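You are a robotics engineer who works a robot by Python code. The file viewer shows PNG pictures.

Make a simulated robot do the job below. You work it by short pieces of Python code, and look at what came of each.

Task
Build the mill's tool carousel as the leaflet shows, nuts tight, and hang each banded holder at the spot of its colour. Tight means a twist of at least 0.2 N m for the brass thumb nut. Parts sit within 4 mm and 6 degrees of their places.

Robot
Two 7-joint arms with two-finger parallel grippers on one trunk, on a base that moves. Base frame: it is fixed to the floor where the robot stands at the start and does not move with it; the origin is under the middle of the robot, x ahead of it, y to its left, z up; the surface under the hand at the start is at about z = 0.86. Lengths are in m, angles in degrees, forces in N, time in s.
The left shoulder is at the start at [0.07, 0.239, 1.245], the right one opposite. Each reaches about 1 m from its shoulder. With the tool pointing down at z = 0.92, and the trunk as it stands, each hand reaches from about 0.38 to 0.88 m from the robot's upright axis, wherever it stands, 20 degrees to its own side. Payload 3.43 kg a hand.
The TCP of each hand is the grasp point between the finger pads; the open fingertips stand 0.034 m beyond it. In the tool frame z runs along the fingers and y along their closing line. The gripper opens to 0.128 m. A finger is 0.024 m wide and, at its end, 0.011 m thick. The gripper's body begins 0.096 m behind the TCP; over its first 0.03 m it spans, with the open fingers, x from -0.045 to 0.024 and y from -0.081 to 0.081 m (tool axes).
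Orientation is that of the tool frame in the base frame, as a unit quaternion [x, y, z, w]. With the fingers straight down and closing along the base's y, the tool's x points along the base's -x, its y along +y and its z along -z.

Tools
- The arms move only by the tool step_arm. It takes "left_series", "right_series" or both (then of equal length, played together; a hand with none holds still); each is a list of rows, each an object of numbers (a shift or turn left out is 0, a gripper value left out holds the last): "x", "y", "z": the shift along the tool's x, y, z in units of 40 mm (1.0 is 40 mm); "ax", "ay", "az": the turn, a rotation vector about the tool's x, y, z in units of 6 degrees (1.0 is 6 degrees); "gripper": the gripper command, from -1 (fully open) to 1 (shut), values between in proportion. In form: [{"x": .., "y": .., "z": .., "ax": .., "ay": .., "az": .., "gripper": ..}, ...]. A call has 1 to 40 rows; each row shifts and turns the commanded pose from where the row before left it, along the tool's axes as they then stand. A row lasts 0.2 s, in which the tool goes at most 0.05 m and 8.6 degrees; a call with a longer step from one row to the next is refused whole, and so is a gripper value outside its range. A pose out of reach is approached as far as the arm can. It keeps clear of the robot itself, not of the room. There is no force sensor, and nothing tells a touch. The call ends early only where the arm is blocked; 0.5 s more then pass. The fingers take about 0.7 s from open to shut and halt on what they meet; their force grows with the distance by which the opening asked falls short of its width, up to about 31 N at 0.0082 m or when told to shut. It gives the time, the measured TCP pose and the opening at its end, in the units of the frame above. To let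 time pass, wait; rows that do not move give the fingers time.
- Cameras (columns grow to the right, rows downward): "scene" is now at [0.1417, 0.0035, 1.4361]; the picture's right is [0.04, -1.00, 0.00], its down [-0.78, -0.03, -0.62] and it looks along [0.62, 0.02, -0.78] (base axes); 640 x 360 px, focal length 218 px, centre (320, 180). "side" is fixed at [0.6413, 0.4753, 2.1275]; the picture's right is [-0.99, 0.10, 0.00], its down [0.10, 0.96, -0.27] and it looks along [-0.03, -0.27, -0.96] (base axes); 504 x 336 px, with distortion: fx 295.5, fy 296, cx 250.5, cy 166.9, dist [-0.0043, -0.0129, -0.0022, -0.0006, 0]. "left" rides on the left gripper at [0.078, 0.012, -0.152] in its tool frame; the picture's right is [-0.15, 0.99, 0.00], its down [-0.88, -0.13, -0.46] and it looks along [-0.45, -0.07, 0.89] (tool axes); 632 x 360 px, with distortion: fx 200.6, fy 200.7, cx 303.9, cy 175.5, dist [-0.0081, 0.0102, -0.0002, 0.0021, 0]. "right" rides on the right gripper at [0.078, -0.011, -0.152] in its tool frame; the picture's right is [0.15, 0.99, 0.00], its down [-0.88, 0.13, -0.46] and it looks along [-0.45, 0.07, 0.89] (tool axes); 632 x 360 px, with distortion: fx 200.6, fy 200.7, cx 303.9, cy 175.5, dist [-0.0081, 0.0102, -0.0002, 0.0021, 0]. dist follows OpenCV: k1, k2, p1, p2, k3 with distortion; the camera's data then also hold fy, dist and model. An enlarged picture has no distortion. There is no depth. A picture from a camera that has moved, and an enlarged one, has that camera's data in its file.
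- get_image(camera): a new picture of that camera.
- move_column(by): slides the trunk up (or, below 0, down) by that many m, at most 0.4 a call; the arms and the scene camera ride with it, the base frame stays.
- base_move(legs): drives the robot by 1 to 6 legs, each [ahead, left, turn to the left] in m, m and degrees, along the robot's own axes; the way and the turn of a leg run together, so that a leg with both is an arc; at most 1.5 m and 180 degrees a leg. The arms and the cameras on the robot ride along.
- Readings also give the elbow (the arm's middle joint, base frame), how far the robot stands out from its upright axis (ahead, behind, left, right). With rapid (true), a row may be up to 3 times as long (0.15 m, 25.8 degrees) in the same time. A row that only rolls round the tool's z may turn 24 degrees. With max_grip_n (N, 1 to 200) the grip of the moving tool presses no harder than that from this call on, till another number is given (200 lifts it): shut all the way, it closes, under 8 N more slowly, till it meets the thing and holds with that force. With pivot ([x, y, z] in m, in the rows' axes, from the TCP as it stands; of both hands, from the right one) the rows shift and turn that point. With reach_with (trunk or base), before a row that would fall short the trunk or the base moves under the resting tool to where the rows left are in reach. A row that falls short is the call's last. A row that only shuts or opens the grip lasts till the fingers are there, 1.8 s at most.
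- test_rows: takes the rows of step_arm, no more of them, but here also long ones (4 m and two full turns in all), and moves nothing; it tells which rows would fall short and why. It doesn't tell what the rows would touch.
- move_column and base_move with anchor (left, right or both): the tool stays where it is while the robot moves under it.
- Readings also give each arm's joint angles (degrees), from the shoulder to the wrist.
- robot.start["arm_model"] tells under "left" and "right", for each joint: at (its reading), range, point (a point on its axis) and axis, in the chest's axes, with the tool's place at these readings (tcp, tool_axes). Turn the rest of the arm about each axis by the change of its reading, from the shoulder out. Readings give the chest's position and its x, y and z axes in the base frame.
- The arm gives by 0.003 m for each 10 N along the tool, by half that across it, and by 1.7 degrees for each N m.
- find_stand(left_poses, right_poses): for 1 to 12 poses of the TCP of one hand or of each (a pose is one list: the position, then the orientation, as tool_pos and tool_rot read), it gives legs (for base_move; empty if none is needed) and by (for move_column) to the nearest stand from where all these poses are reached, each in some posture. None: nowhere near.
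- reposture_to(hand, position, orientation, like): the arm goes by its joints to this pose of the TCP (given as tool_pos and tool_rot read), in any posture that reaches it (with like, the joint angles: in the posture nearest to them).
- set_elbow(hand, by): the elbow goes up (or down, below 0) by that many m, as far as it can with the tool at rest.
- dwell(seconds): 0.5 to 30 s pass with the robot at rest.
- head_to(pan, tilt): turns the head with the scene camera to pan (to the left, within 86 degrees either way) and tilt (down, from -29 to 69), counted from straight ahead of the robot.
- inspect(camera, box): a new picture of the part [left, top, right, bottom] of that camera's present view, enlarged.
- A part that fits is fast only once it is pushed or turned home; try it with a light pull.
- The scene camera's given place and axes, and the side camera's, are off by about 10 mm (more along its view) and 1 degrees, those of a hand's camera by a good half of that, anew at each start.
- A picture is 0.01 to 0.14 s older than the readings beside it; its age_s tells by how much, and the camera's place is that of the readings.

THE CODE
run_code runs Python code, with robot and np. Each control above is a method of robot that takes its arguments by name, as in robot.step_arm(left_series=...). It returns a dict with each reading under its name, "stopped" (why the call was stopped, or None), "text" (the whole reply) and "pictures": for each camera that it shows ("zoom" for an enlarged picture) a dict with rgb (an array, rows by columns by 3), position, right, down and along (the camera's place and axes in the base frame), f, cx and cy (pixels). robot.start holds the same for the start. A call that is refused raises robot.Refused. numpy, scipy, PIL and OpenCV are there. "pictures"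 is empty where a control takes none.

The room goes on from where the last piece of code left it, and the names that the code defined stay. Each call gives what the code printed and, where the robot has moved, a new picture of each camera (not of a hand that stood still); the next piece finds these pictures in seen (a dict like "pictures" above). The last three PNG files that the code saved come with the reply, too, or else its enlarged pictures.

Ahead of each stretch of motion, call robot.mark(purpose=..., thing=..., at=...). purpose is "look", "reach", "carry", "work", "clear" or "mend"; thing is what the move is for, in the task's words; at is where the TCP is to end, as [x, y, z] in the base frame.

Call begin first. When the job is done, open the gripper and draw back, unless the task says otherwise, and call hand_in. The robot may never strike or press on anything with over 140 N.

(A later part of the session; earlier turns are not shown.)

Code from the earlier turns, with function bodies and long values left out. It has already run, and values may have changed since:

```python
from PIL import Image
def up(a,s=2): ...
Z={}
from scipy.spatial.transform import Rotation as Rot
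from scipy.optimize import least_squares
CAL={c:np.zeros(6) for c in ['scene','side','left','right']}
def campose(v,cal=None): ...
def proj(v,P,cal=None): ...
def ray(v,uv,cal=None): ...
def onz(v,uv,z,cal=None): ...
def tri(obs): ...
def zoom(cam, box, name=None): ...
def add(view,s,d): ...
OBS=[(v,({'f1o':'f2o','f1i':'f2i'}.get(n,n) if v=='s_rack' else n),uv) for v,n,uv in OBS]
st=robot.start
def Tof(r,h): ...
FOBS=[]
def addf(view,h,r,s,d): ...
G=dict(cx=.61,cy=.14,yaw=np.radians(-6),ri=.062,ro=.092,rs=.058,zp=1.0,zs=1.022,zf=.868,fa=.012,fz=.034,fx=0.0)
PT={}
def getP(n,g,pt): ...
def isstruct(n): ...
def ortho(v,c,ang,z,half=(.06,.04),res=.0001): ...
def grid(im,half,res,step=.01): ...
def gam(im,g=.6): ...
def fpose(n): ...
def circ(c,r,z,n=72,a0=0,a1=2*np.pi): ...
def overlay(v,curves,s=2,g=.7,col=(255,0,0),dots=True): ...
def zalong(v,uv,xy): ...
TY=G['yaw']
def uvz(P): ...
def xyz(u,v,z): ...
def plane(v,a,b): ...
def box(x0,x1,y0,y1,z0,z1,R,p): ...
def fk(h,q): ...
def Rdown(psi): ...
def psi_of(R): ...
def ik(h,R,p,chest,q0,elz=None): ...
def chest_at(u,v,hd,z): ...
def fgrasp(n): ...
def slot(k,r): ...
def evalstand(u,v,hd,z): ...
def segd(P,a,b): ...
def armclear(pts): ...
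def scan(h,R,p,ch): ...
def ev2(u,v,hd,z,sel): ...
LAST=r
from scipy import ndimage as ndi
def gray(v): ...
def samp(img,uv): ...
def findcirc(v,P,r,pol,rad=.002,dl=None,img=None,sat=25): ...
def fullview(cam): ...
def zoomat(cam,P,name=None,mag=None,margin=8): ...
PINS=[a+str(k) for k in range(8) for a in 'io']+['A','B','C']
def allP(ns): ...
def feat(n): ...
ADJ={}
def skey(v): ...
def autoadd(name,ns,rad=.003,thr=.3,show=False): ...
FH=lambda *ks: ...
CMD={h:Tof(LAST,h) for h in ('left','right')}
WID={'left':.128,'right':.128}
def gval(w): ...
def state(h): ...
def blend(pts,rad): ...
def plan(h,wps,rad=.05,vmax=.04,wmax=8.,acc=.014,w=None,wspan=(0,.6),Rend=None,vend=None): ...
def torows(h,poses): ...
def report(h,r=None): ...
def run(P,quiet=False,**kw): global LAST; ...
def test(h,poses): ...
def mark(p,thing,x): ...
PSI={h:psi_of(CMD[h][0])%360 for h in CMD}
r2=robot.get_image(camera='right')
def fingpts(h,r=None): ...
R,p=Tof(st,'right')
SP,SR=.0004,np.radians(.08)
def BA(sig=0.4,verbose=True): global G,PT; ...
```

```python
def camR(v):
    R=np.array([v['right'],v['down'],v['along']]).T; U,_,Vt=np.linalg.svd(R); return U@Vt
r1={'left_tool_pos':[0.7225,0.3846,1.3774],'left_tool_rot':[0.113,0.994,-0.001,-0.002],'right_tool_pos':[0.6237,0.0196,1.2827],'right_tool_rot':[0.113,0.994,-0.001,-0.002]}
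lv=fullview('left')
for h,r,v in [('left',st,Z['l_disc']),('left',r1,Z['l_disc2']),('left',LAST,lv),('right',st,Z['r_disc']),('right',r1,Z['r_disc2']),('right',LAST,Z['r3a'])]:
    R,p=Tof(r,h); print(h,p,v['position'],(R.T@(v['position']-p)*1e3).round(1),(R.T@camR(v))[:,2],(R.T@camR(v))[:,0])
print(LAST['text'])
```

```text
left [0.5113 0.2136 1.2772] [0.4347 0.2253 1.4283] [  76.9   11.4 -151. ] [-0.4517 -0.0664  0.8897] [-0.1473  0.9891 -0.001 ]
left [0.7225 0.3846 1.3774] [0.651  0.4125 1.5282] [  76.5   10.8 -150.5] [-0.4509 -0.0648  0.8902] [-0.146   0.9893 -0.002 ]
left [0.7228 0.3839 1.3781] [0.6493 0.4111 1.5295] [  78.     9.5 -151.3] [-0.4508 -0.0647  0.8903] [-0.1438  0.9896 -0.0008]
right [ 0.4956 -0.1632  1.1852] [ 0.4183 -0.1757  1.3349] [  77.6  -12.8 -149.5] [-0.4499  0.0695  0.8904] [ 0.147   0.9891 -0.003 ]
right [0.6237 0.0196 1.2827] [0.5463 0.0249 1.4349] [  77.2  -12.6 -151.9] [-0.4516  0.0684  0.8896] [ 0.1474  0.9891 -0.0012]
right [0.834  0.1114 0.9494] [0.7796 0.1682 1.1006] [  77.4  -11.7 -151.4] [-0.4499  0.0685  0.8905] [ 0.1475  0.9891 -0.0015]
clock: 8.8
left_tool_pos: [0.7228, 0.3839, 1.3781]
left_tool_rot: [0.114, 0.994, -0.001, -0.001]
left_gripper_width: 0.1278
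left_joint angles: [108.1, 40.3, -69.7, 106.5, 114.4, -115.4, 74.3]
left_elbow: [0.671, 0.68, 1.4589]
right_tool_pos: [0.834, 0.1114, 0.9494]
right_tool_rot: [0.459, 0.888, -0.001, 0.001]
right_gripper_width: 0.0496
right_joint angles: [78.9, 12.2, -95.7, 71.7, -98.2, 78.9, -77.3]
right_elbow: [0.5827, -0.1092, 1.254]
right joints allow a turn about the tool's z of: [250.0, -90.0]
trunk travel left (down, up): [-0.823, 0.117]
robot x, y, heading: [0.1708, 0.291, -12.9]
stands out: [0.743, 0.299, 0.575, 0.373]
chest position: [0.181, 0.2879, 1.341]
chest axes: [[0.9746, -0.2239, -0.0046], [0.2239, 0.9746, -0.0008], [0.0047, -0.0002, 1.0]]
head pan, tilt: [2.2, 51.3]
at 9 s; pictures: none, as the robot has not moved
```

```python
zoomat('left',allP(PINS),'l_disc3'); g3=autoadd('l_disc3',PINS)
v=dict(Z['l_disc2']); v.pop('adj')
print('old',np.mean([findcirc(v,getP(n,G,PT),*feat(n))[0]-getP(n,G,PT) for n in PINS[:16]],0)*1e3,'new',np.mean([x[3] for x in g3],0)*1e3)
print(Z['l_disc2']['along'],Z['l_disc3']['along'],Z['l_disc2']['right'],Z['l_disc3']['right'])
Image.fromarray(Z['l_disc3']['rgb'][::4,::4]).save('a.png')
```

```text
l_disc3 i0(-0.2,-1.4|0.96) o0(-0.2,-1.5|0.96) i1(-0.1,-1.3|0.98) o1(-0.2,-1.2|0.98) i2(-0.2,-1.3|0.99) o2(-0.1,-1.2|1.00) i3(-0.1,-1.3|0.98) o3(-0.2,-1.4|0.99) i4(-0.3,-1.5|0.98) o4(-0.0,-1.6|0.95) i5(-0.1,-1.6|0.97) o5(-0.2,-1.6|0.94) i6(-0.2,-1.6|0.94) o6(-0.2,-1.6|0.94) i7(-0.3,-1.5|0.92) o7(-0.3,-1.5|0.92) A(-0.2,-1.8|0.78) B(-0.1,-1.5|0.90) C(-0.1,-1.7|0.70)
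old [-0.0278  1.2101  0.    ] new [-0.1798 -1.4846  0.    ]
[ 0.4211 -0.1657 -0.8917] [ 0.4225 -0.1667 -0.8909] [ 0.3643  0.9312 -0.001 ] [ 0.3641  0.9314 -0.0016]
at 9 s; pictures: a.png
```

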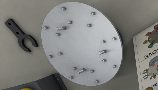

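```python
def nrm(v,uv): return (np.array(uv)-[v['cx'],v['cy']])/v['f']
o2={n:uv for v,n,uv in OBS if v=='l_disc2'}; o3={n:uv for v,n,uv in OBS if v=='l_disc3'}
print('image shift mrad',1e3*np.mean([nrm(Z['l_disc3'],o3[n])-nrm(Z['l_disc2'],o2[n]) for n in o2],0))
MOUNT={}
for h,s in (('left',1),('right',-1)):
    al=np.array([-.4508,-s*.0670,.8901]); al/=np.linalg.norm(al); ri=np.cross([0,0,1],al); ri*=np.sign(ri[1])/np.linalg.norm(ri)
    MOUNT[h]=(np.array([ri,np.cross(al,ri),al]).T,np.array([.0777,s*.0115,-.152])); print(MOUNT[h][0].T)
def handpose(v,adj=True):
    """hand pose that goes with a hand camera's picture"""
    Rm,pm=MOUNT[v['cam']]; Rc=camR(v); pc=np.array(v['position'],float)
    if adj and 'adj' in v:
        c=CAL[v['cam']]; Ra=Rot.from_rotvec(v['adj'][:3]).as_matrix(); ptrue=pc+Rc@c[3:]+v['adj'][3:]; Rc=Ra@Rc; pc=ptrue-Rc@c[3:]
    R=Rc@Rm.T; return R,pc-R@pm
FOBS=[(vw,)+handpose(Z[vw],False)+(w,sx,sy,uv) for vw,R,p,w,sx,sy,uv in FOBS if Z[vw]['cam'] in MOUNT]
SP,SR=.0009,np.radians(.09)
BA(verbose=2)
print(fgrasp('f3'))
R,p=handpose(Z['r3a']); print(uvz(p),psi_of(R),np.degrees(uvz(Rot.from_matrix(R@CMD['right'][0].T).as_rotvec())),uvz(CMD['right'][1]))
```

```text
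image shift mrad [1.2918 1.3262]
[[-0.147   0.9891 -0.    ]
 [-0.8804 -0.1309 -0.4558]
 [-0.4508 -0.067   0.8901]]
[[ 0.147   0.9891 -0.    ]
 [-0.8804  0.1309 -0.4558]
 [-0.4508  0.067   0.8901]]
scene [-0.89  0.25 -0.73] [ 12.9   -4.04 -21.41] sd [0.06 0.08 0.08] [0.99 0.95 1.32]
side [0.12 0.05 0.29] [ 1.91 -1.78  5.56] sd [0.06 0.07 0.08] [1.55 1.31 1.69]
left [ 0.1  -0.46 -0.57] [-0.27 -2.25 -1.68] sd [0.07 0.08 0.08] [0.35 0.46 1.06]
right [ 0.02 -0.19  0.24] [1.79 3.68 1.52] sd [0.09 0.08 0.08] [0.32 0.5  1.1 ]
cx=0.6088(0.6) cy=0.1330(0.5) yaw=-0.1244(1.4) ri=0.0619(0.1) ro=0.0918(0.1) rs=0.0579(0.1) zp=0.9959(1.2) zs=1.0203(1.2) zf=0.8676(1.3) fa=0.0115(0.1) fz=0.0340(0.5) fx=0.0000(0.3) fw=0.0006(0.3)
l_disc:0.36 r_disc:0.45 fing:0.59
left [0.4347 0.2253 1.4283] [-0.01 -0.01  0.01] [-0.14  0.02  0.29]
left [0.6493 0.4111 1.5295] [ 0.05 -0.   -0.  ] [-0.14  0.44  0.1 ]
left [0.651  0.4125 1.5282] [-0.08  0.02 -0.01] [-0.01 -0.56  0.28]
right [ 0.4183 -0.1757  1.3349] [-0.1  -0.17 -0.01] [ 0.13  1.   -0.  ]
right [0.5463 0.0249 1.4349] [0.09 0.08 0.06] [-0.19 -0.68 -0.32]
right [0.7796 0.1682 1.1006] [ 0.04 -0.02 -0.03] [ 0.55  0.1  -0.46]
scene [0.1417 0.0035 1.4361] [-0.02  0.02 -0.03] [-0.24  0.18  0.36]
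scene [0.3152 0.2611 1.5321] [ 0.   -0.02  0.01] [ 0.05 -0.12 -0.31]
scene [0.3154 0.2612 1.534 ] [0.01 0.01 0.02] [ 0.07 -0.24  0.11]
(array([0.815 , 0.2142]), np.float64(-48.00152706549997))
[0.8146 0.2136 0.9483] 132.41082425800712 [-0.0071 -0.1002  0.2146] [0.8156 0.215  0.945 ]
at 9 s; pictures: none, as the robot has not moved
```

```python
def sync(h,R,p):
    a=psi_of(R); PSI[h]=a+360*np.round((PSI[h]-a)/360); CMD[h]=(R,np.array(p))
def near(a,ref): return a+360*np.round((ref-a)/360)
def grip(h,P,w,n=1):
    R,p,_,a=P[-1] if P else (CMD[h][0],CMD[h][1],None,PSI[h]); return P+[(R,p,w,a)]*n
sync('right',*handpose(Z['r3a']))
c,a=fgrasp('f3'); c=c+.003*np.array([np.cos(np.radians(a)),np.sin(np.radians(a))]); a=near(a+180,PSI['right'])
ZT=G['zf']-.009
P=plan('right',[(c[0],c[1],ZT+.0355,a)],vmax=.025,acc=.01)
r=run({'right':grip('right',P,0)})
def toolpts(h,X): R,p=handpose(fullview(h)); return np.asarray(X)@R.T+p
v=zoomat('right',toolpts('right',[[-.08,0,.026],[.045,0,.026]]),'tmp'); Image.fromarray(up(gam(v['rgb'],.7))).save('a.png')
v=zoomat('scene',fingpts('right'),'tmp2'); Image.fromarray(overlay(v,[fingpts('right')])).save('b.png')
```

```text
right t=10.7 uvz [0.8172 0.2127 0.8936] psi 131.90 meas-cmd mm [ 0.3  0.7 -0.5] deg [-0.21  0.08 -0.1 ] w 0.0003 elb [ 0.589 -0.023  1.224] q [74.8, 10.3, -97.1, 66.3, -100.3, 75.1, -79.6] chest z 1.341
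at 11 s; pictures: scene, right, side, a.png, b.png
```

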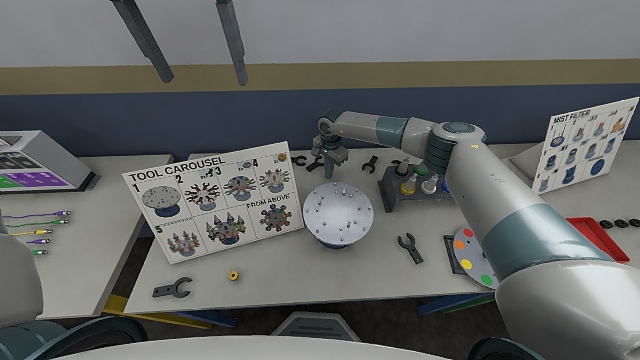

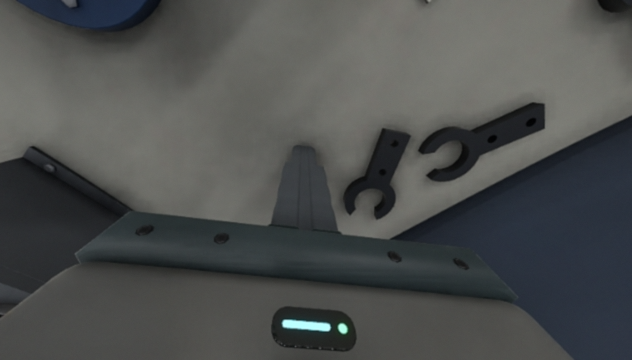

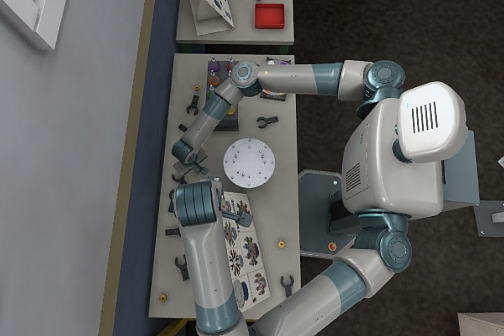

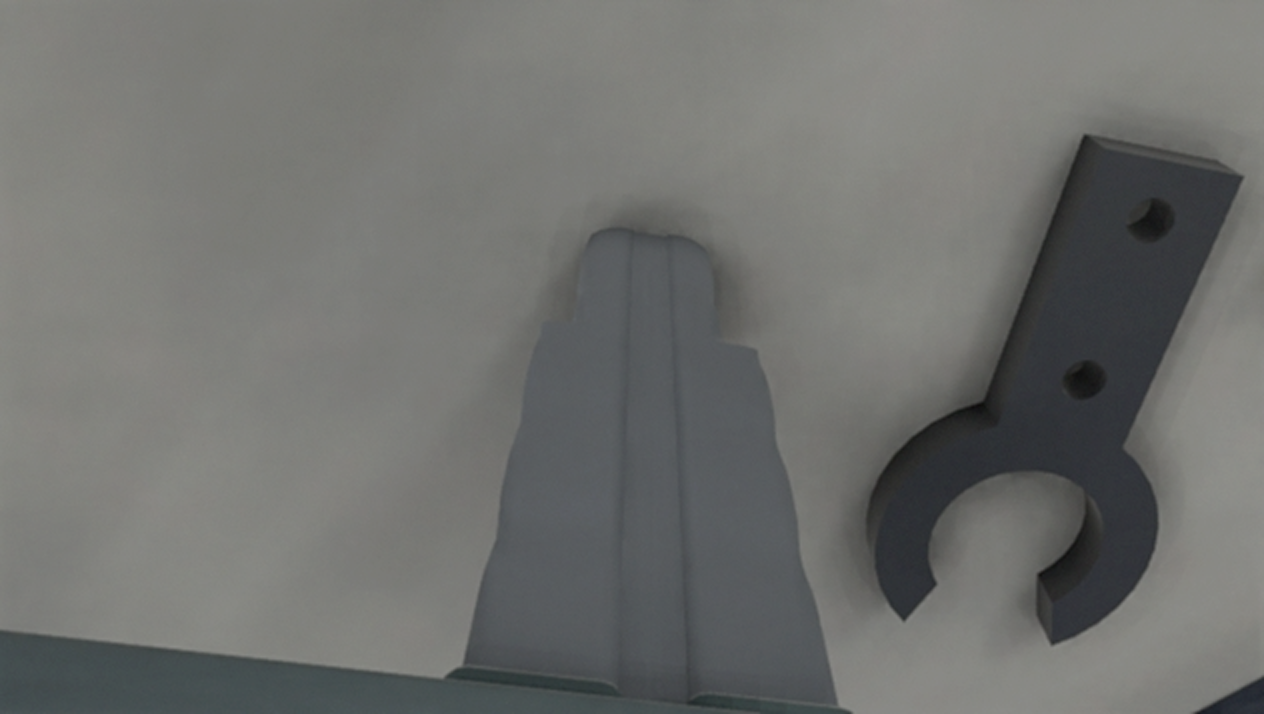

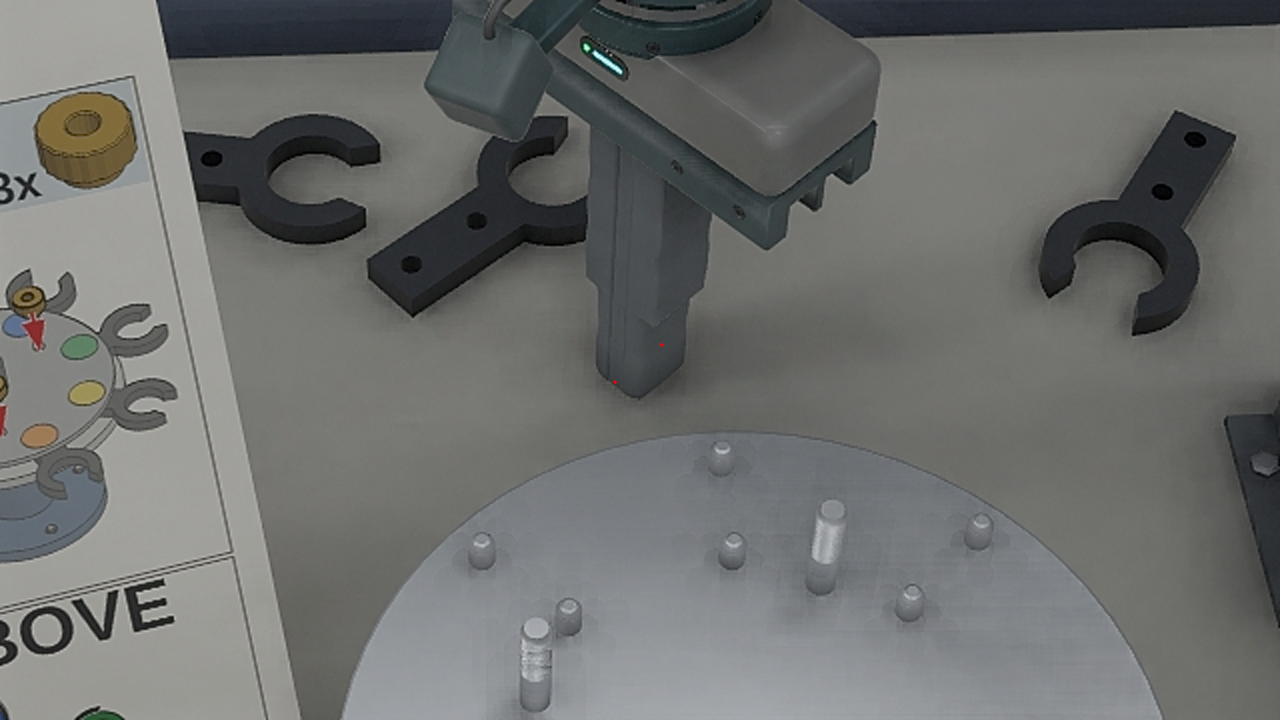

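```python
def forkmodel(step=.0015):
    """top-face outline, origin at the outer hole, x toward the ring; points and outward normals"""
    P=[];N=[]
    def line(a,b,n):
        a,b=np.array(a),np.array(b); k=max(int(np.linalg.norm(b-a)/step),2)
        for t in (np.arange(k)+.5)/k: P.append(a+(b-a)*t); N.append(n)
    def arc(c,r,a0,a1,s,st=step):
        k=max(int(abs(a1-a0)*np.pi/180*r/st),2)
        for t in np.radians(a0+(a1-a0)*(np.arange(k)+.5)/k): n=np.array([np.cos(t),np.sin(t)]); P.append(np.array(c)+r*n); N.append(s*n)
    line((-.039,.012),(.011,.012),(0,1)); line((-.039,-.012),(.011,-.012),(0,-1)); line((-.04,-.011),(-.04,.011),(-1,0))
    arc((RC,0),.0265,38,150,1); arc((RC,0),.0265,210,322,1); arc((RC,0),.0165,50,310,-1)
    arc((0,0),.00375,0,360,-1,.0008); arc((-.03,0),.00375,0,360,-1,.0008)
    P=np.array(P);N=np.array(N,float); return np.c_[P,np.zeros(len(P))],np.c_[N,np.zeros(len(N))]
RC=.036; FM=forkmodel()
def edges(v,P,N,rng,pol=0,img=None,thr=3.):
    img=gray(v) if img is None else img
    uv=proj(v,P); n=proj(v,P+N*1e-4)-uv; T=np.cross(N,[0,0,1.]) if N.shape[1]==3 else None
    t=proj(v,P+T*1e-4)-uv; t/=np.linalg.norm(t,axis=1,keepdims=True); nn=np.c_[t[:,1],-t[:,0]]; nn*=np.sign((nn*n).sum(1))[:,None]
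    s=np.arange(-rng-2,rng+2.01,.25)
    pr=np.mean([samp(img,uv[:,None]+s[None,:,None]*nn[:,None]+k*t[:,None]) for k in(-1.,0,1.)],0)
    g=ndi.gaussian_filter1d(pr,3,axis=1,order=1)*4
    a=np.abs(g) if np.all(pol==0) else np.where(np.reshape(pol,(-1,1))==0,np.abs(g),g*np.reshape(pol,(-1,1)))
    pk=(a[:,1:-1]>=a[:,:-2])&(a[:,1:-1]>a[:,2:])&(a[:,1:-1]>thr)&(np.abs(s[1:-1])<=rng)
    sc=np.where(pk,np.minimum(a[:,1:-1],3*thr)/(1+(s[1:-1]/(.6*rng))**2),-1); i=sc.argmax(1)+1; ok=sc.max(1)>0; j=np.arange(len(P))
    den=a[j,i-1]-2*a[j,i]+a[j,i+1]; off=s[i]+.25*.5*(a[j,i-1]-a[j,i+1])/np.where(np.abs(den)<1e-9,-1,den)
    H,W=img.shape[:2]; ok&=(uv[:,0]>4)&(uv[:,0]<W-4)&(uv[:,1]>4)&(uv[:,1]<H-4)
    return uv+nn*off[:,None],nn,ok
def fitmodel(views,model,R,p,free=(0,1,5),rngs=(8,5,3,2,2),thr=1.2,mask=None,prior=None,pol=0):
    """free: indices of (dx,dy,dz,rx,ry,rz) in the model's own frame"""
    M,N=model; free=list(free); R0,p0=R,np.array(p,float); x=np.zeros(len(free))
    def pose(x):
        d=np.zeros(6); d[free]=x; return R0@Rot.from_rotvec(d[3:]).as_matrix(),p0+R0@d[:3]
    for rng in rngs:
        R,p=pose(x); E=[]
        for v in views:
            e,nn,ok=edges(v,M@R.T+p,N@R.T,rng,pol=pol,thr=thr)
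            if mask is not None: ok&=mask(v,M@R.T+p)
            E.append((e,nn,ok))
        def res(x):
            R,p=pose(x); o=[((proj(v,M@R.T+p)-e)*nn).sum(1)[ok] for v,(e,nn,ok) in zip(views,E)]
            if prior is not None: o.append(x/np.array(prior))
            return np.concatenate(o)
        s=least_squares(res,x,x_scale=[.001 if i<3 else .02 for i in free],loss='cauchy',f_scale=max(.4,rng/5)); x=s.x
    R,p=pose(x); return R,p,(int((np.abs(s.fun)<.7).sum()),len(s.fun),round(float(np.median(np.abs(s.fun))),2))
def Rz(a): return Rot.from_euler('z',np.radians(a)+TY).as_matrix()
v=Z['tmp']; o=onz(v,np.array([1084,379])/2,G['zf']); i=onz(v,np.array([1150,219])/2,G['zf']); print(np.linalg.norm(o-i))
d=uvz(o-i); R0=Rz(np.degrees(np.arctan2(d[1],d[0])))
R,p,q=fitmodel([v],FM,R0,o,free=(0,1,2,5)); print('hand cam',uvz(p),psi_of(R),q)
Rh,ph=handpose(v); print('fork top in tool z',(Rh.T@(p-ph))[2])
R2,p2,q=fitmodel([Z['tmp2']],FM,R,p,free=(0,1,5)); print('scene',uvz(p2),psi_of(R2),q)
R3,p3,q=fitmodel([Z['r3a']],FM,Rz(fgrasp('f3')[1]),PT['f3o'],free=(0,1,2,5)); print('old',uvz(p3),psi_of(R3),q)
Image.fromarray(overlay(v,[FM[0]@R.T+p])).save('a.png')
```

```text
0.0299497947343336
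hand cam [0.8768 0.2645 0.8677] -50.92137464467495 (175, 210, 0.34)
fork top in tool z 0.025477509810770942
scene [0.8766 0.265  0.8677] -50.79195736339084 (214, 229, 0.13)
old [0.825  0.2031 0.8675] -47.99319901706028 (159, 209, 0.31)
at 11 s; pictures: a.png
```

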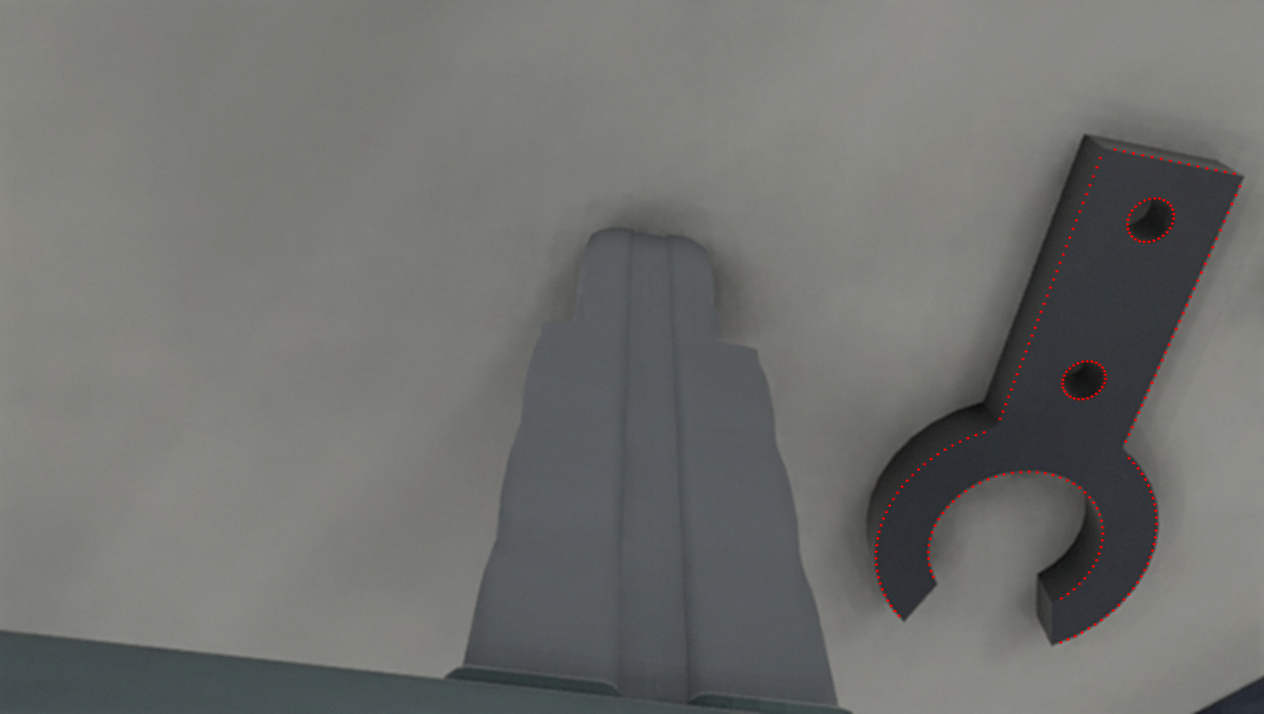

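```python
OBS=[o for o in OBS]  # old f3 sightings stay valid as landmarks of the earlier pictures
FK={'f3':(uvz((p+p2)/2),(psi_of(R)+psi_of(R2))/2)}
for n in ['f0','f1','f2','f4','f5','f6','f7']: FK[n]=(uvz(PT[n+'o']),fgrasp(n)[1])
def dirv(a): return np.array([np.cos(np.radians(a)),np.sin(np.radians(a))])
sync('right',*handpose(Z['tmp']))
o,a=FK['f3']; c=o[:2]-.007*dirv(a); a=near(a+180,PSI['right']); s0,_=state('right')
mark('mend','fork',(c[0],c[1],.894))
P=plan('right',[(s0[0],s0[1],.935,PSI['right']),(c[0],c[1],.935,a),(c[0],c[1],.918,a)],rad=.025,vmax=.03,w=.034,wspan=(.15,.6))
r=run({'right':P})
def seefork(h,n,show='a.png',free=(0,1,2,5)):
    o,a=FK[n]; R=Rz(a); p=xyz(*o)
    v=zoomat(h,FM[0]@R.T+p,'tmp',margin=6)
    R,p,q=fitmodel([v],FM,R,p,free=(0,1,5),rngs=(14,8,5,3)); R,p,q=fitmodel([v],FM,R,p,free=free,rngs=(3,2,2))
    Rh,ph=handpose(v); Rl,pl=Rh.T@R,Rh.T@(p-ph)
    print('fork',uvz(p).round(4),'dir %.2f'%psi_of(R),'in tool mm',(pl*1e3).round(2),'x axis',Rl[:,0].round(4),'normal',Rl[:,2].round(4),q)
    if show: Image.fromarray(overlay(v,[FM[0]@R.T+p],s=1.5)).save(show)
    return v,R,p
v,R,p=seefork('right','f3')
```

```text
right t=12.7 uvz [0.8729 0.2715 0.9173] psi 129.19 meas-cmd mm [ 0.6  1.3 -0.7] deg [0.15 0.06 0.04] w 0.0339 elb [0.599 0.075 1.235] q [76.1, -3.2, -94.8, 42.6, -96.7, 76.9, -87.7] chest z 1.341 
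fork [0.8757 0.2643 0.8691] dir -50.85 in tool mm [-6.09 -0.64 49.32] x axis [-1.      0.0017 -0.0012] normal [ 0.0012  0.0023 -1.    ] (165, 223, 0.31)
at 13 s; pictures: scene, right, side, a.png
```

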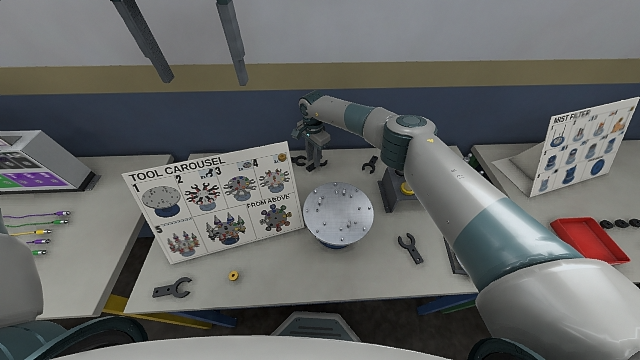

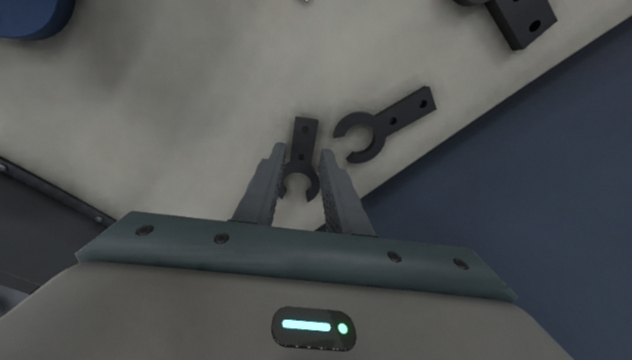

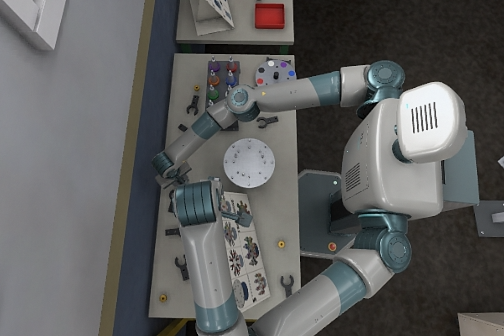

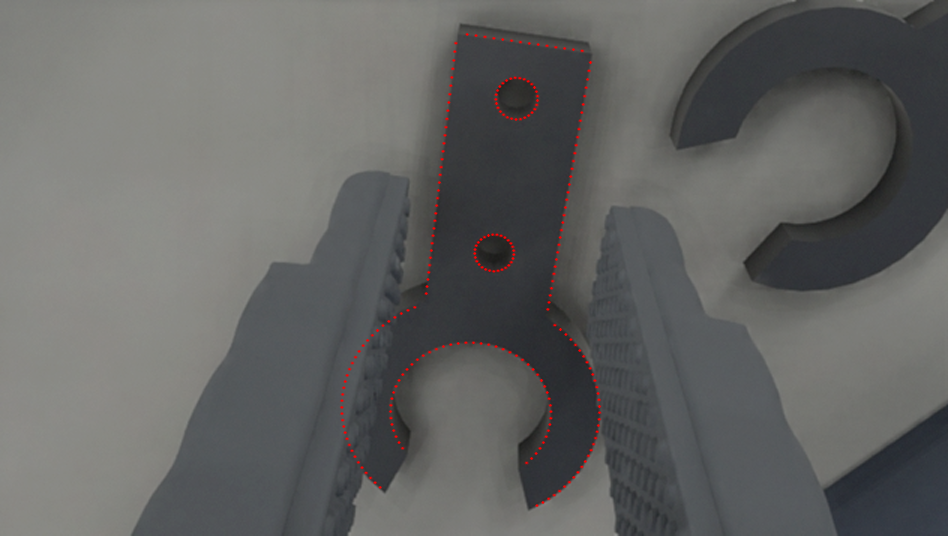

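```python
def relpose(v,R,p): Rh,ph=handpose(v); return Rh.T@R,Rh.T@(p-ph)
def reltarget(h,d,dpsi=0.):
    """shift d in tool axes, turn dpsi about the upright"""
    R,p=CMD[h]; return np.r_[uvz(p+R@np.asarray(d)),PSI[h]+dpsi]
def closeon(h,w,ws=(.005,.002,-.001,-.004),wend=None):
    P=[]
    for x in ws: P=grip(h,P,w+x) if w+x<WID[h]-.0029 else P
    return grip(h,P,max(w-.010,0) if wend is None else wend)
Rl,pl=relpose(v,R,p)
P=plan('right',[reltarget('right',pl-[-.007,0,.026])],vmax=.015,acc=.008)
r=run({'right':P})
v,R,p=seefork('right','f3',show=None); Rl,pl=relpose(v,R,p)
if abs(pl[1])<.002 and .0245<pl[2]<.0275:
    r=run({'right':closeon('right',.024,ws=(.006,.002,-.002))})
    v,R,p=seefork('right','f3')
```

```text
right t=14.6 uvz [0.869  0.2694 0.8948] psi 129.19 meas-cmd mm [-2.2 -1.1  0.1] deg [ 0.11 -0.04  0.04] w 0.0339 elb [0.597 0.087 1.224] q [74.3, -4.0, -95.3, 40.6, -97.4, 75.1, -88.7] chest z 1.3404 
fork [0.876  0.2645 0.869 ] dir -50.87 in tool mm [-7.53  1.22 26.23] x axis [-1.      0.0009  0.0011] normal [-0.0011  0.002  -1.    ] (138, 219, 0.47)
right t=15.6 uvz [0.869  0.2696 0.8948] psi 129.08 meas-cmd mm [-2.2 -0.9  0.1] deg [-0.11  0.04 -0.06] w 0.0227 elb [0.597 0.085 1.224] q [74.3, -4.2, -95.3, 40.2, -97.3, 75.3, -88.9] chest z 1.3404 
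fork [0.8761 0.2643 0.8692] dir -50.68 in tool mm [-7.86  0.16 26.69] x axis [-1.      0.005   0.0004] normal [-0.0004 -0.0021 -1.    ] (119, 200, 0.45)
at 16 s; pictures: scene, right, side, a.png
```

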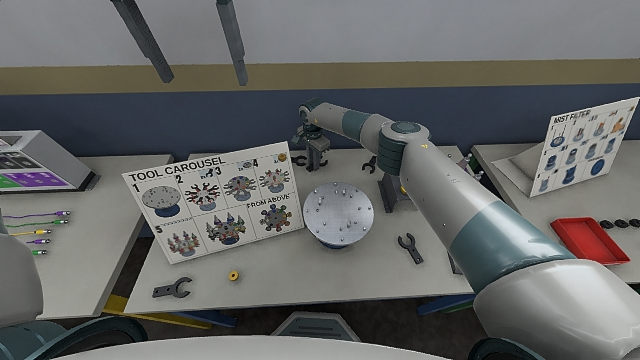

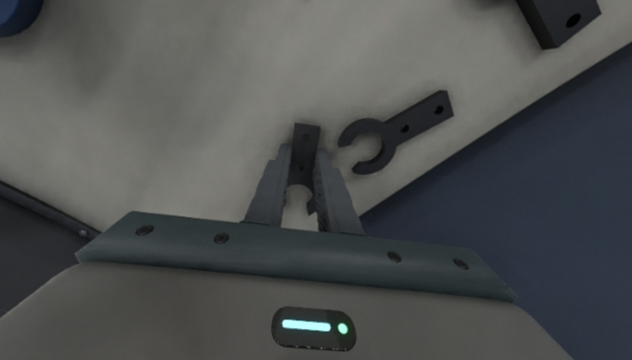

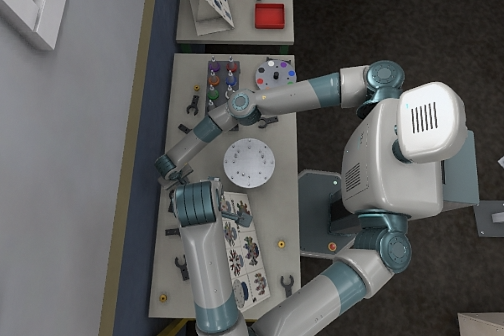

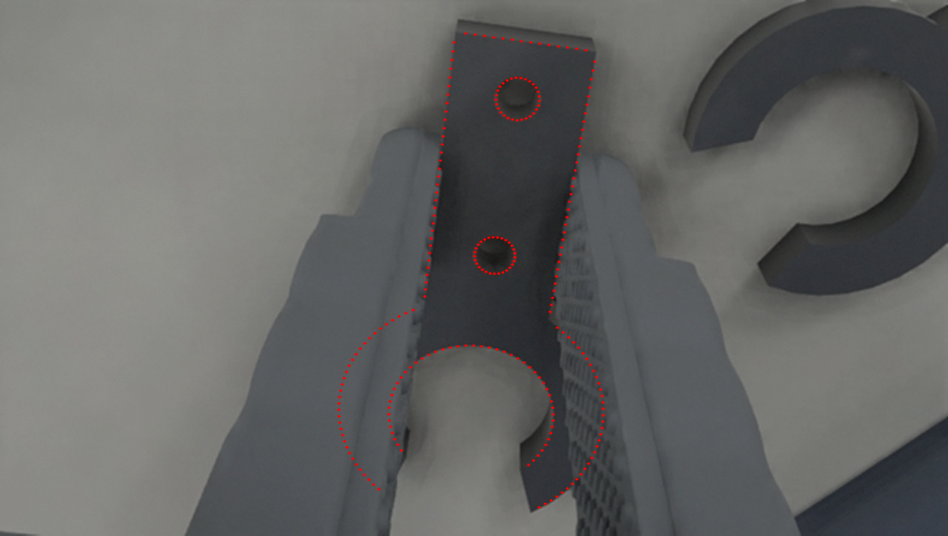

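```python
INH={'right':relpose(v,R,p)}
FILLED=set()
def slotpose(k,dz=0.):
    a=G['yaw']+k*np.pi/4
    return Rot.from_euler('z',a).as_matrix(),np.array([G['cx']+G['ro']*np.cos(a),G['cy']+G['ro']*np.sin(a),G['zp']+.001+dz])
def handfor(h,Ro,po,ref):
    Rl,pl=INH[h]; a=psi_of(Ro)-psi_of(Rdown(0)@Rl); a=near(a,ref); return np.r_[uvz(po-Rdown(a)@pl),a]
def seedisc(h,name,ns=None,rad=.004,thr=.75,show=None,mag=None):
    ns=ns or [n for n in PINS if n in 'ABC' or int(n[1]) not in FILLED]
    fv=fullview(h); Rh,ph=handpose(fv); L=(allP(ns)-ph)@Rh; cam=MOUNT[h][1]
    # drop pins hidden by the fingers or the body
    t=(.034-cam[2])/(L[:,2]-cam[2]); Q=cam+(L-cam)*np.minimum(t,1)[:,None]
    vis=(Q[:,0]>-.06)&((Q[:,0]>.016)|(np.abs(Q[:,1])>WID[h]/2+.03))
    ns=[n for n,k in zip(ns,vis) if k]
    v=zoomat(h,allP(ns),name,margin=8,mag=mag); got=[]
    for n in ns:
        P=getP(n,G,PT); uv=proj(v,P)
        if not(8<uv[0]<624 and 8<uv[1]<349): continue
        c,s=findcirc(v,P,*feat(n),rad)
        if s>thr: got.append((n,proj(v,c),c-P))
    med=np.median([g[2] for g in got],0); got=[g for g in got if np.linalg.norm(g[2]-med)<.0012]
    P=allP([g[0] for g in got]); UV=np.array([g[1] for g in got])
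    def res(x):
        v['adj']=x; return np.r_[(proj(v,P)-UV).ravel()/.35,x[:3]/np.radians(.1),x[3:]/.001]
    s=least_squares(res,np.zeros(6),x_scale=.001,loss='soft_l1'); e=res(s.x)[:-6]*.35
    print('disc:',len(got),'of',len(ns),'pins, rms %.2f px'%np.sqrt(np.mean(e**2)),'adj',np.degrees(s.x[:3]).round(2),(s.x[3:]*1e3).round(1))
    for n,uv,_ in got: OBS.append((name,n,uv))
    ADJ[skey(v)]=s.x
    if show: Image.fromarray(overlay(v,[circ(getP(n,G,PT),feat(n)[0],getP(n,G,PT)[2],12) for n in ns],s=1.5)).save(show)
    return v
def fingermask(h,v,P):
    Rh,ph=handpose(v); L=(P-ph)@Rh; cam=MOUNT[h][1]+MOUNT[h][0]@CAL[h][3:]; w=LAST[h+'_gripper_width']/2; ok=np.ones(len(P),bool)
    for t in np.linspace(.4,1,40):
        Q=cam+(L-cam)*t
        ok&=~((np.abs(Q[:,0])<.0135)&(np.abs(Q[:,1])>w-.0006)&(np.abs(Q[:,1])<w+.017)&(Q[:,2]<.035))
        ok&=~((np.abs(Q[:,0])<.024)&(Q[:,2]<-.095))
    return ok
def seeheld(h,adj=None,show='a.png',free=(0,1,2,5),model=None):
    model=model or FM
    Rh,ph=handpose(fullview(h)); Rl,pl=INH[h]; R,p=Rh@Rl,ph+Rh@pl
    v=zoomat(h,model[0]@R.T+p,'tmp',margin=5)
    if adj is not None: v['adj']=adj
    Rh,ph=handpose(v); R,p=Rh@Rl,ph+Rh@pl
    R,p,q=fitmodel([v],model,R,p,free=free,rngs=(5,3,2,2),mask=lambda v,P:fingermask(h,v,P))
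    Rl,pl=relpose(v,R,p); INH[h]=(Rl,pl)
    print('held',uvz(p).round(4),'dir %.2f'%psi_of(R),'in tool mm',(pl*1e3).round(2),'x axis',Rl[:,0].round(4),'normal',Rl[:,2].round(4),q)
    return v,R,p
def pinerr(k,R,p):
    Rs,ps=slotpose(k); eo=uvz(ps-p); ei=uvz(ps-.03*Rs[:,0]-(p-.03*R[:,0]))
    print('to go mm: outer',(eo*1e3).round(2),'inner',(ei*1e3).round(2),'turn %.2f'%((psi_of(Rs)-psi_of(R)+180)%360-180)); return eo,ei
T=handfor('right',*slotpose(0,.014),180); s0,_=state('right'); print(T)
mark('carry','fork',T-[0,0,.014,0])
P=plan('right',[(s0[0],s0[1],1.075,PSI['right']),(T[0],T[1],1.075,T[3]),T],rad=[.08,.03],vmax=.035,vend=.008)
r=run({'right':P})
vd=seedisc('right','r4',show='b.png'); v,R,p=seeheld('right',vd['adj']); pinerr(0,R,p)
Image.fromarray(overlay(v,[FM[0]@R.T+p]+[circ(getP(n,G,PT),.002,G['zp'],12) for n in PINS[:16]],s=2)).save('a.png')
```

```text
[  0.6717   0.2069   1.0376 179.6682]
right t=20.0 uvz [0.6696 0.2067 1.0353] psi 179.40 meas-cmd mm [-2.1 -0.1 -2.3] deg [ 0.01 -0.11 -0.27] w 0.0227 elb [ 0.57 -0.12  1.3 ] q [85.0, 23.3, -93.9, 108.2, -96.5, 85.7, -99.9] chest z 1.3401 
disc: 9 of 18 pins, rms 0.17 px adj [-0.03 -0.   -0.02] [-0.  -0.4 -1.5]
held [0.6787 0.207  1.0095] dir -0.33 in tool mm [-7.86  0.17 26.6 ] x axis [-1.      0.0045  0.0004] normal [-0.0004 -0.0021 -1.    ] (74, 130, 0.36)
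to go mm: outer [  0.85  -0.04 -12.61] inner [  0.85  -0.19 -12.57] turn 0.28
at 20 s; pictures: scene, right, side, b.png, a.png
```

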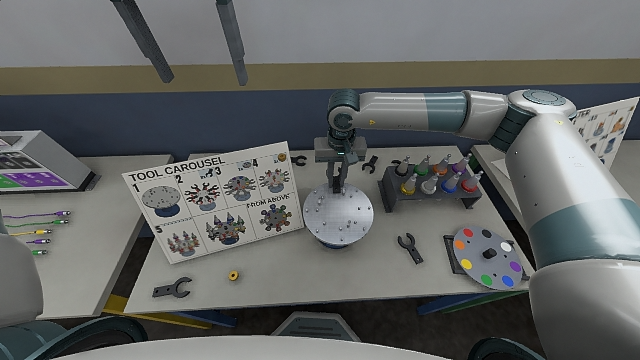

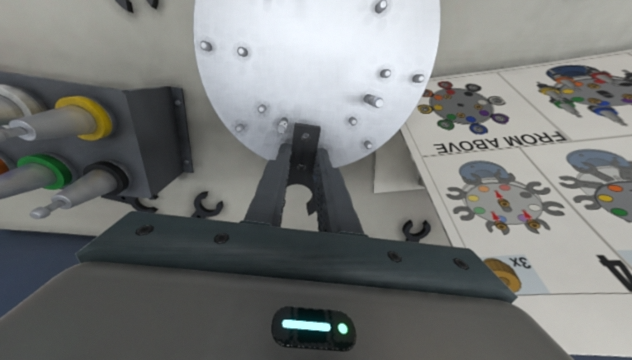

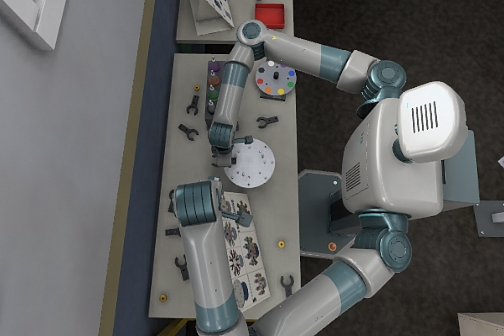

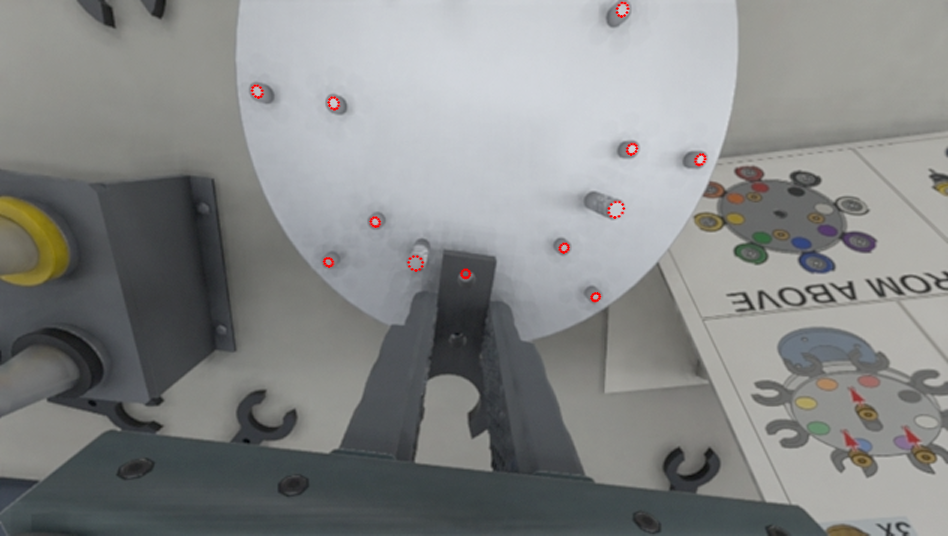

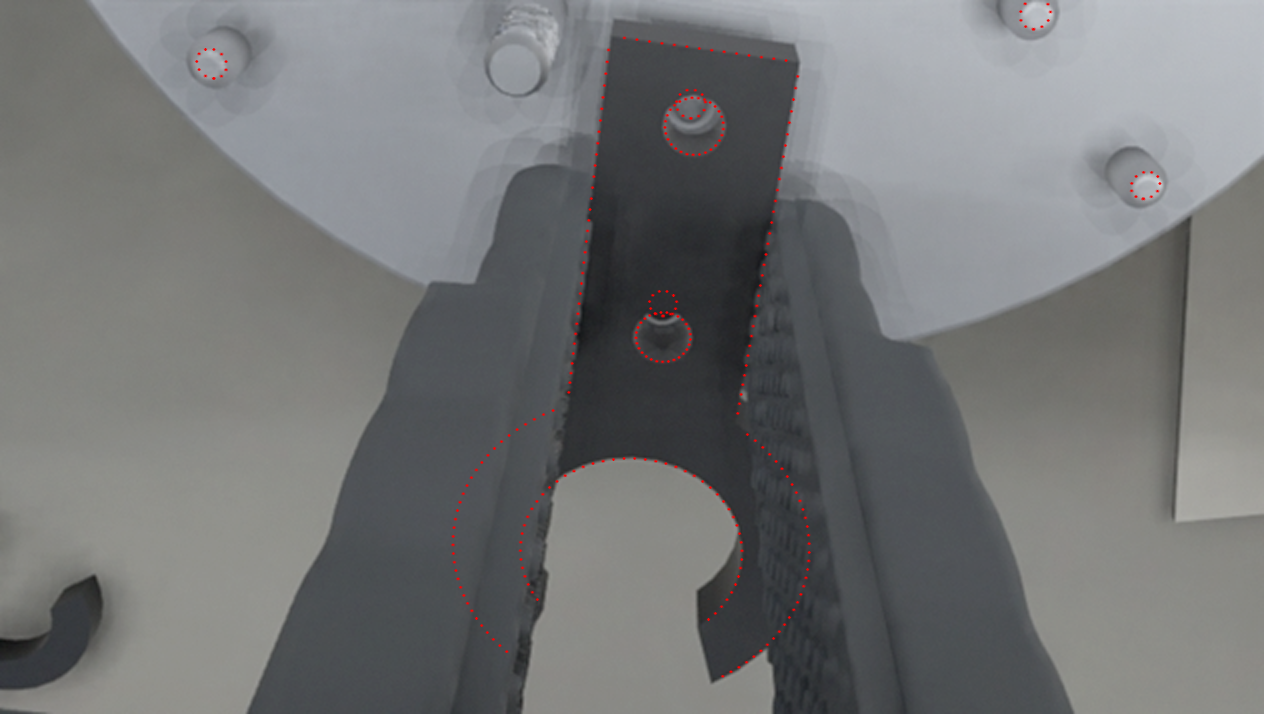

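```python
def insert(h,k,R,p,extra=.0004):
    Rs,ps=slotpose(k); da=(psi_of(Rs)-psi_of(R)+180)%360-180
    Rl,pl=INH[h]; hp=p-R@Rl.T@pl                      # hand now, as the picture has it
    Rr=Rot.from_euler('z',np.radians(da)).as_matrix(); d=uvz(ps+Rr@(hp-p)-hp); s0,_=state(h); a=PSI[h]+da
    Rc=CMD[h][0]; keep=Rot.from_matrix(Rdown(PSI[h]).T@Rc).as_rotvec()
    w1=np.r_[s0+[d[0],d[1],min(0,d[2]+.0105)],a]; w2=np.r_[s0+d-[0,0,extra],a]
    return plan(h,[w1,w2],rad=.001,vmax=.004,wmax=2,acc=.004,Rend=keep)
def check(h,k,name,show='a.png'):
    vd=seedisc(h,name); v,R,p=seeheld(h,vd['adj']); eo,ei=pinerr(k,R,p)
    if show: Image.fromarray(overlay(v,[(FM[0]@R.T+p)[::2]]+[circ(getP(n,G,PT),.002,G['zp'],8) for n in PINS[:16]],s=1.5)).save(show)
    return v,R,p,eo,ei
P=insert('right',0,R,p); print(len(P))
r=run({'right':P})
v,R,p,eo,ei=check('right',0,'r5')
vs=zoomat('scene',FM[0]@R.T+p,'tmp2'); Image.fromarray(overlay(vs,[],s=1.5)).save('b.png')
```

```text
5
right t=21.3 uvz [0.6719 0.2063 1.0231] psi 179.97 meas-cmd mm [-0.7 -0.5 -1.5] deg [0.   0.   0.02] w 0.0227 elb [ 0.569 -0.119  1.296] q [84.0, 23.3, -94.5, 107.8, -97.7, 85.0, -100.6] chest z 1.3401 
disc: 10 of 18 pins, rms 0.20 px adj [-0.   -0.02  0.06] [ 0.7 -0.2 -0.8]
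held [0.6798 0.2065 0.9975] dir 0.08 in tool mm [-7.88  0.18 26.67] x axis [-1.      0.0042  0.0004] normal [-0.0004 -0.0021 -1.    ] (89, 132, 0.25)
to go mm: outer [-0.17  0.46 -0.6 ] inner [-0.17  0.53 -0.53] turn -0.13
at 21 s; pictures: scene, right, side, a.png, b.png
```

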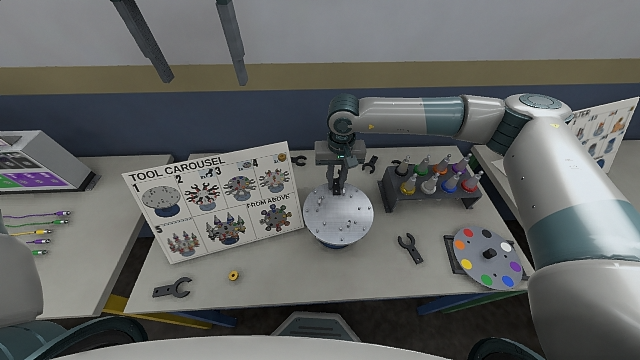

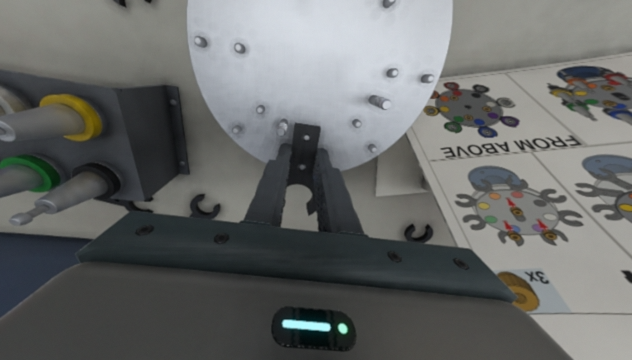

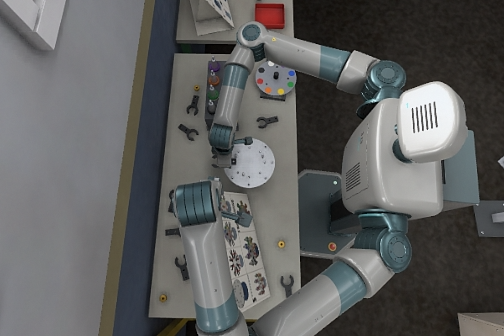

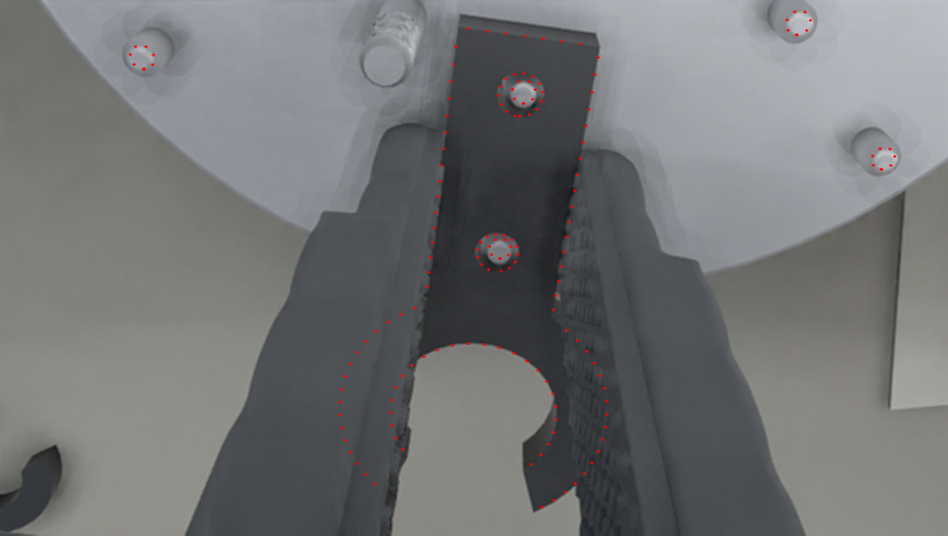

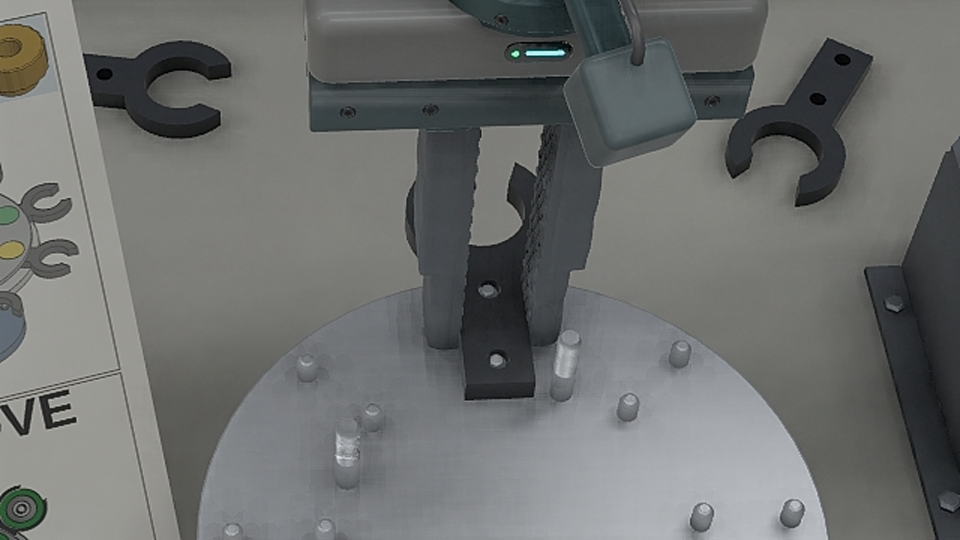

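```python
def release(h,w,thing,dz=.05):
    s0,_=state(h); mark('clear',thing,s0+[0,0,dz]); return run({h:grip(h,[],w)},quiet=True)
def hoverpose(h,n,side,along=-.010,z=.922):
    o,a=FK[n]; c=o[:2]+along*dirv(a); return np.r_[c,z,near(a+(180 if side=='tail' else 0),PSI[h])]
release('right',.036,'fork'); FILLED.add(0)
T=hoverpose('right','f0','tail'); s0,_=state('right'); print(T)
mark('reach','fork',np.r_[T[:2],.894])
P=plan('right',[(s0[0],s0[1],1.10,PSI['right']),(T[0],T[1],1.10,T[3]),T],rad=[.04,.10],w=.042,wspan=(.2,.5))
r=run({'right':P})
v,R,p=seefork('right','f0')
vs=zoomat('scene',allP(PINS),'tmp2',margin=14); Rs,ps=slotpose(0); Image.fromarray(overlay(vs,[FM[0]@Rs.T+ps],s=1.5)).save('b.png')
```

```text
[  0.4888  -0.0354   0.922  196.2382]
right t=26.3 uvz [ 0.4863 -0.0329  0.9197] psi -163.97 meas-cmd mm [-2.5  2.5 -2.3] deg [ 0.29 -0.29 -0.21] w 0.042 elb [ 0.346 -0.327  1.258] q [68.8, 63.9, -102.2, 134.7, -119.8, 74.8, -126.2] chest z 1.3426 
fork [ 0.4983 -0.0319  0.8685] dir 16.42 in tool mm [-10.4   -2.    50.89] x axis [-1.      0.006   0.0063] normal [-0.0063  0.0049 -1.    ] (179, 245, 0.41)
at 26 s; pictures: scene, right, side, a.png, b.png
```

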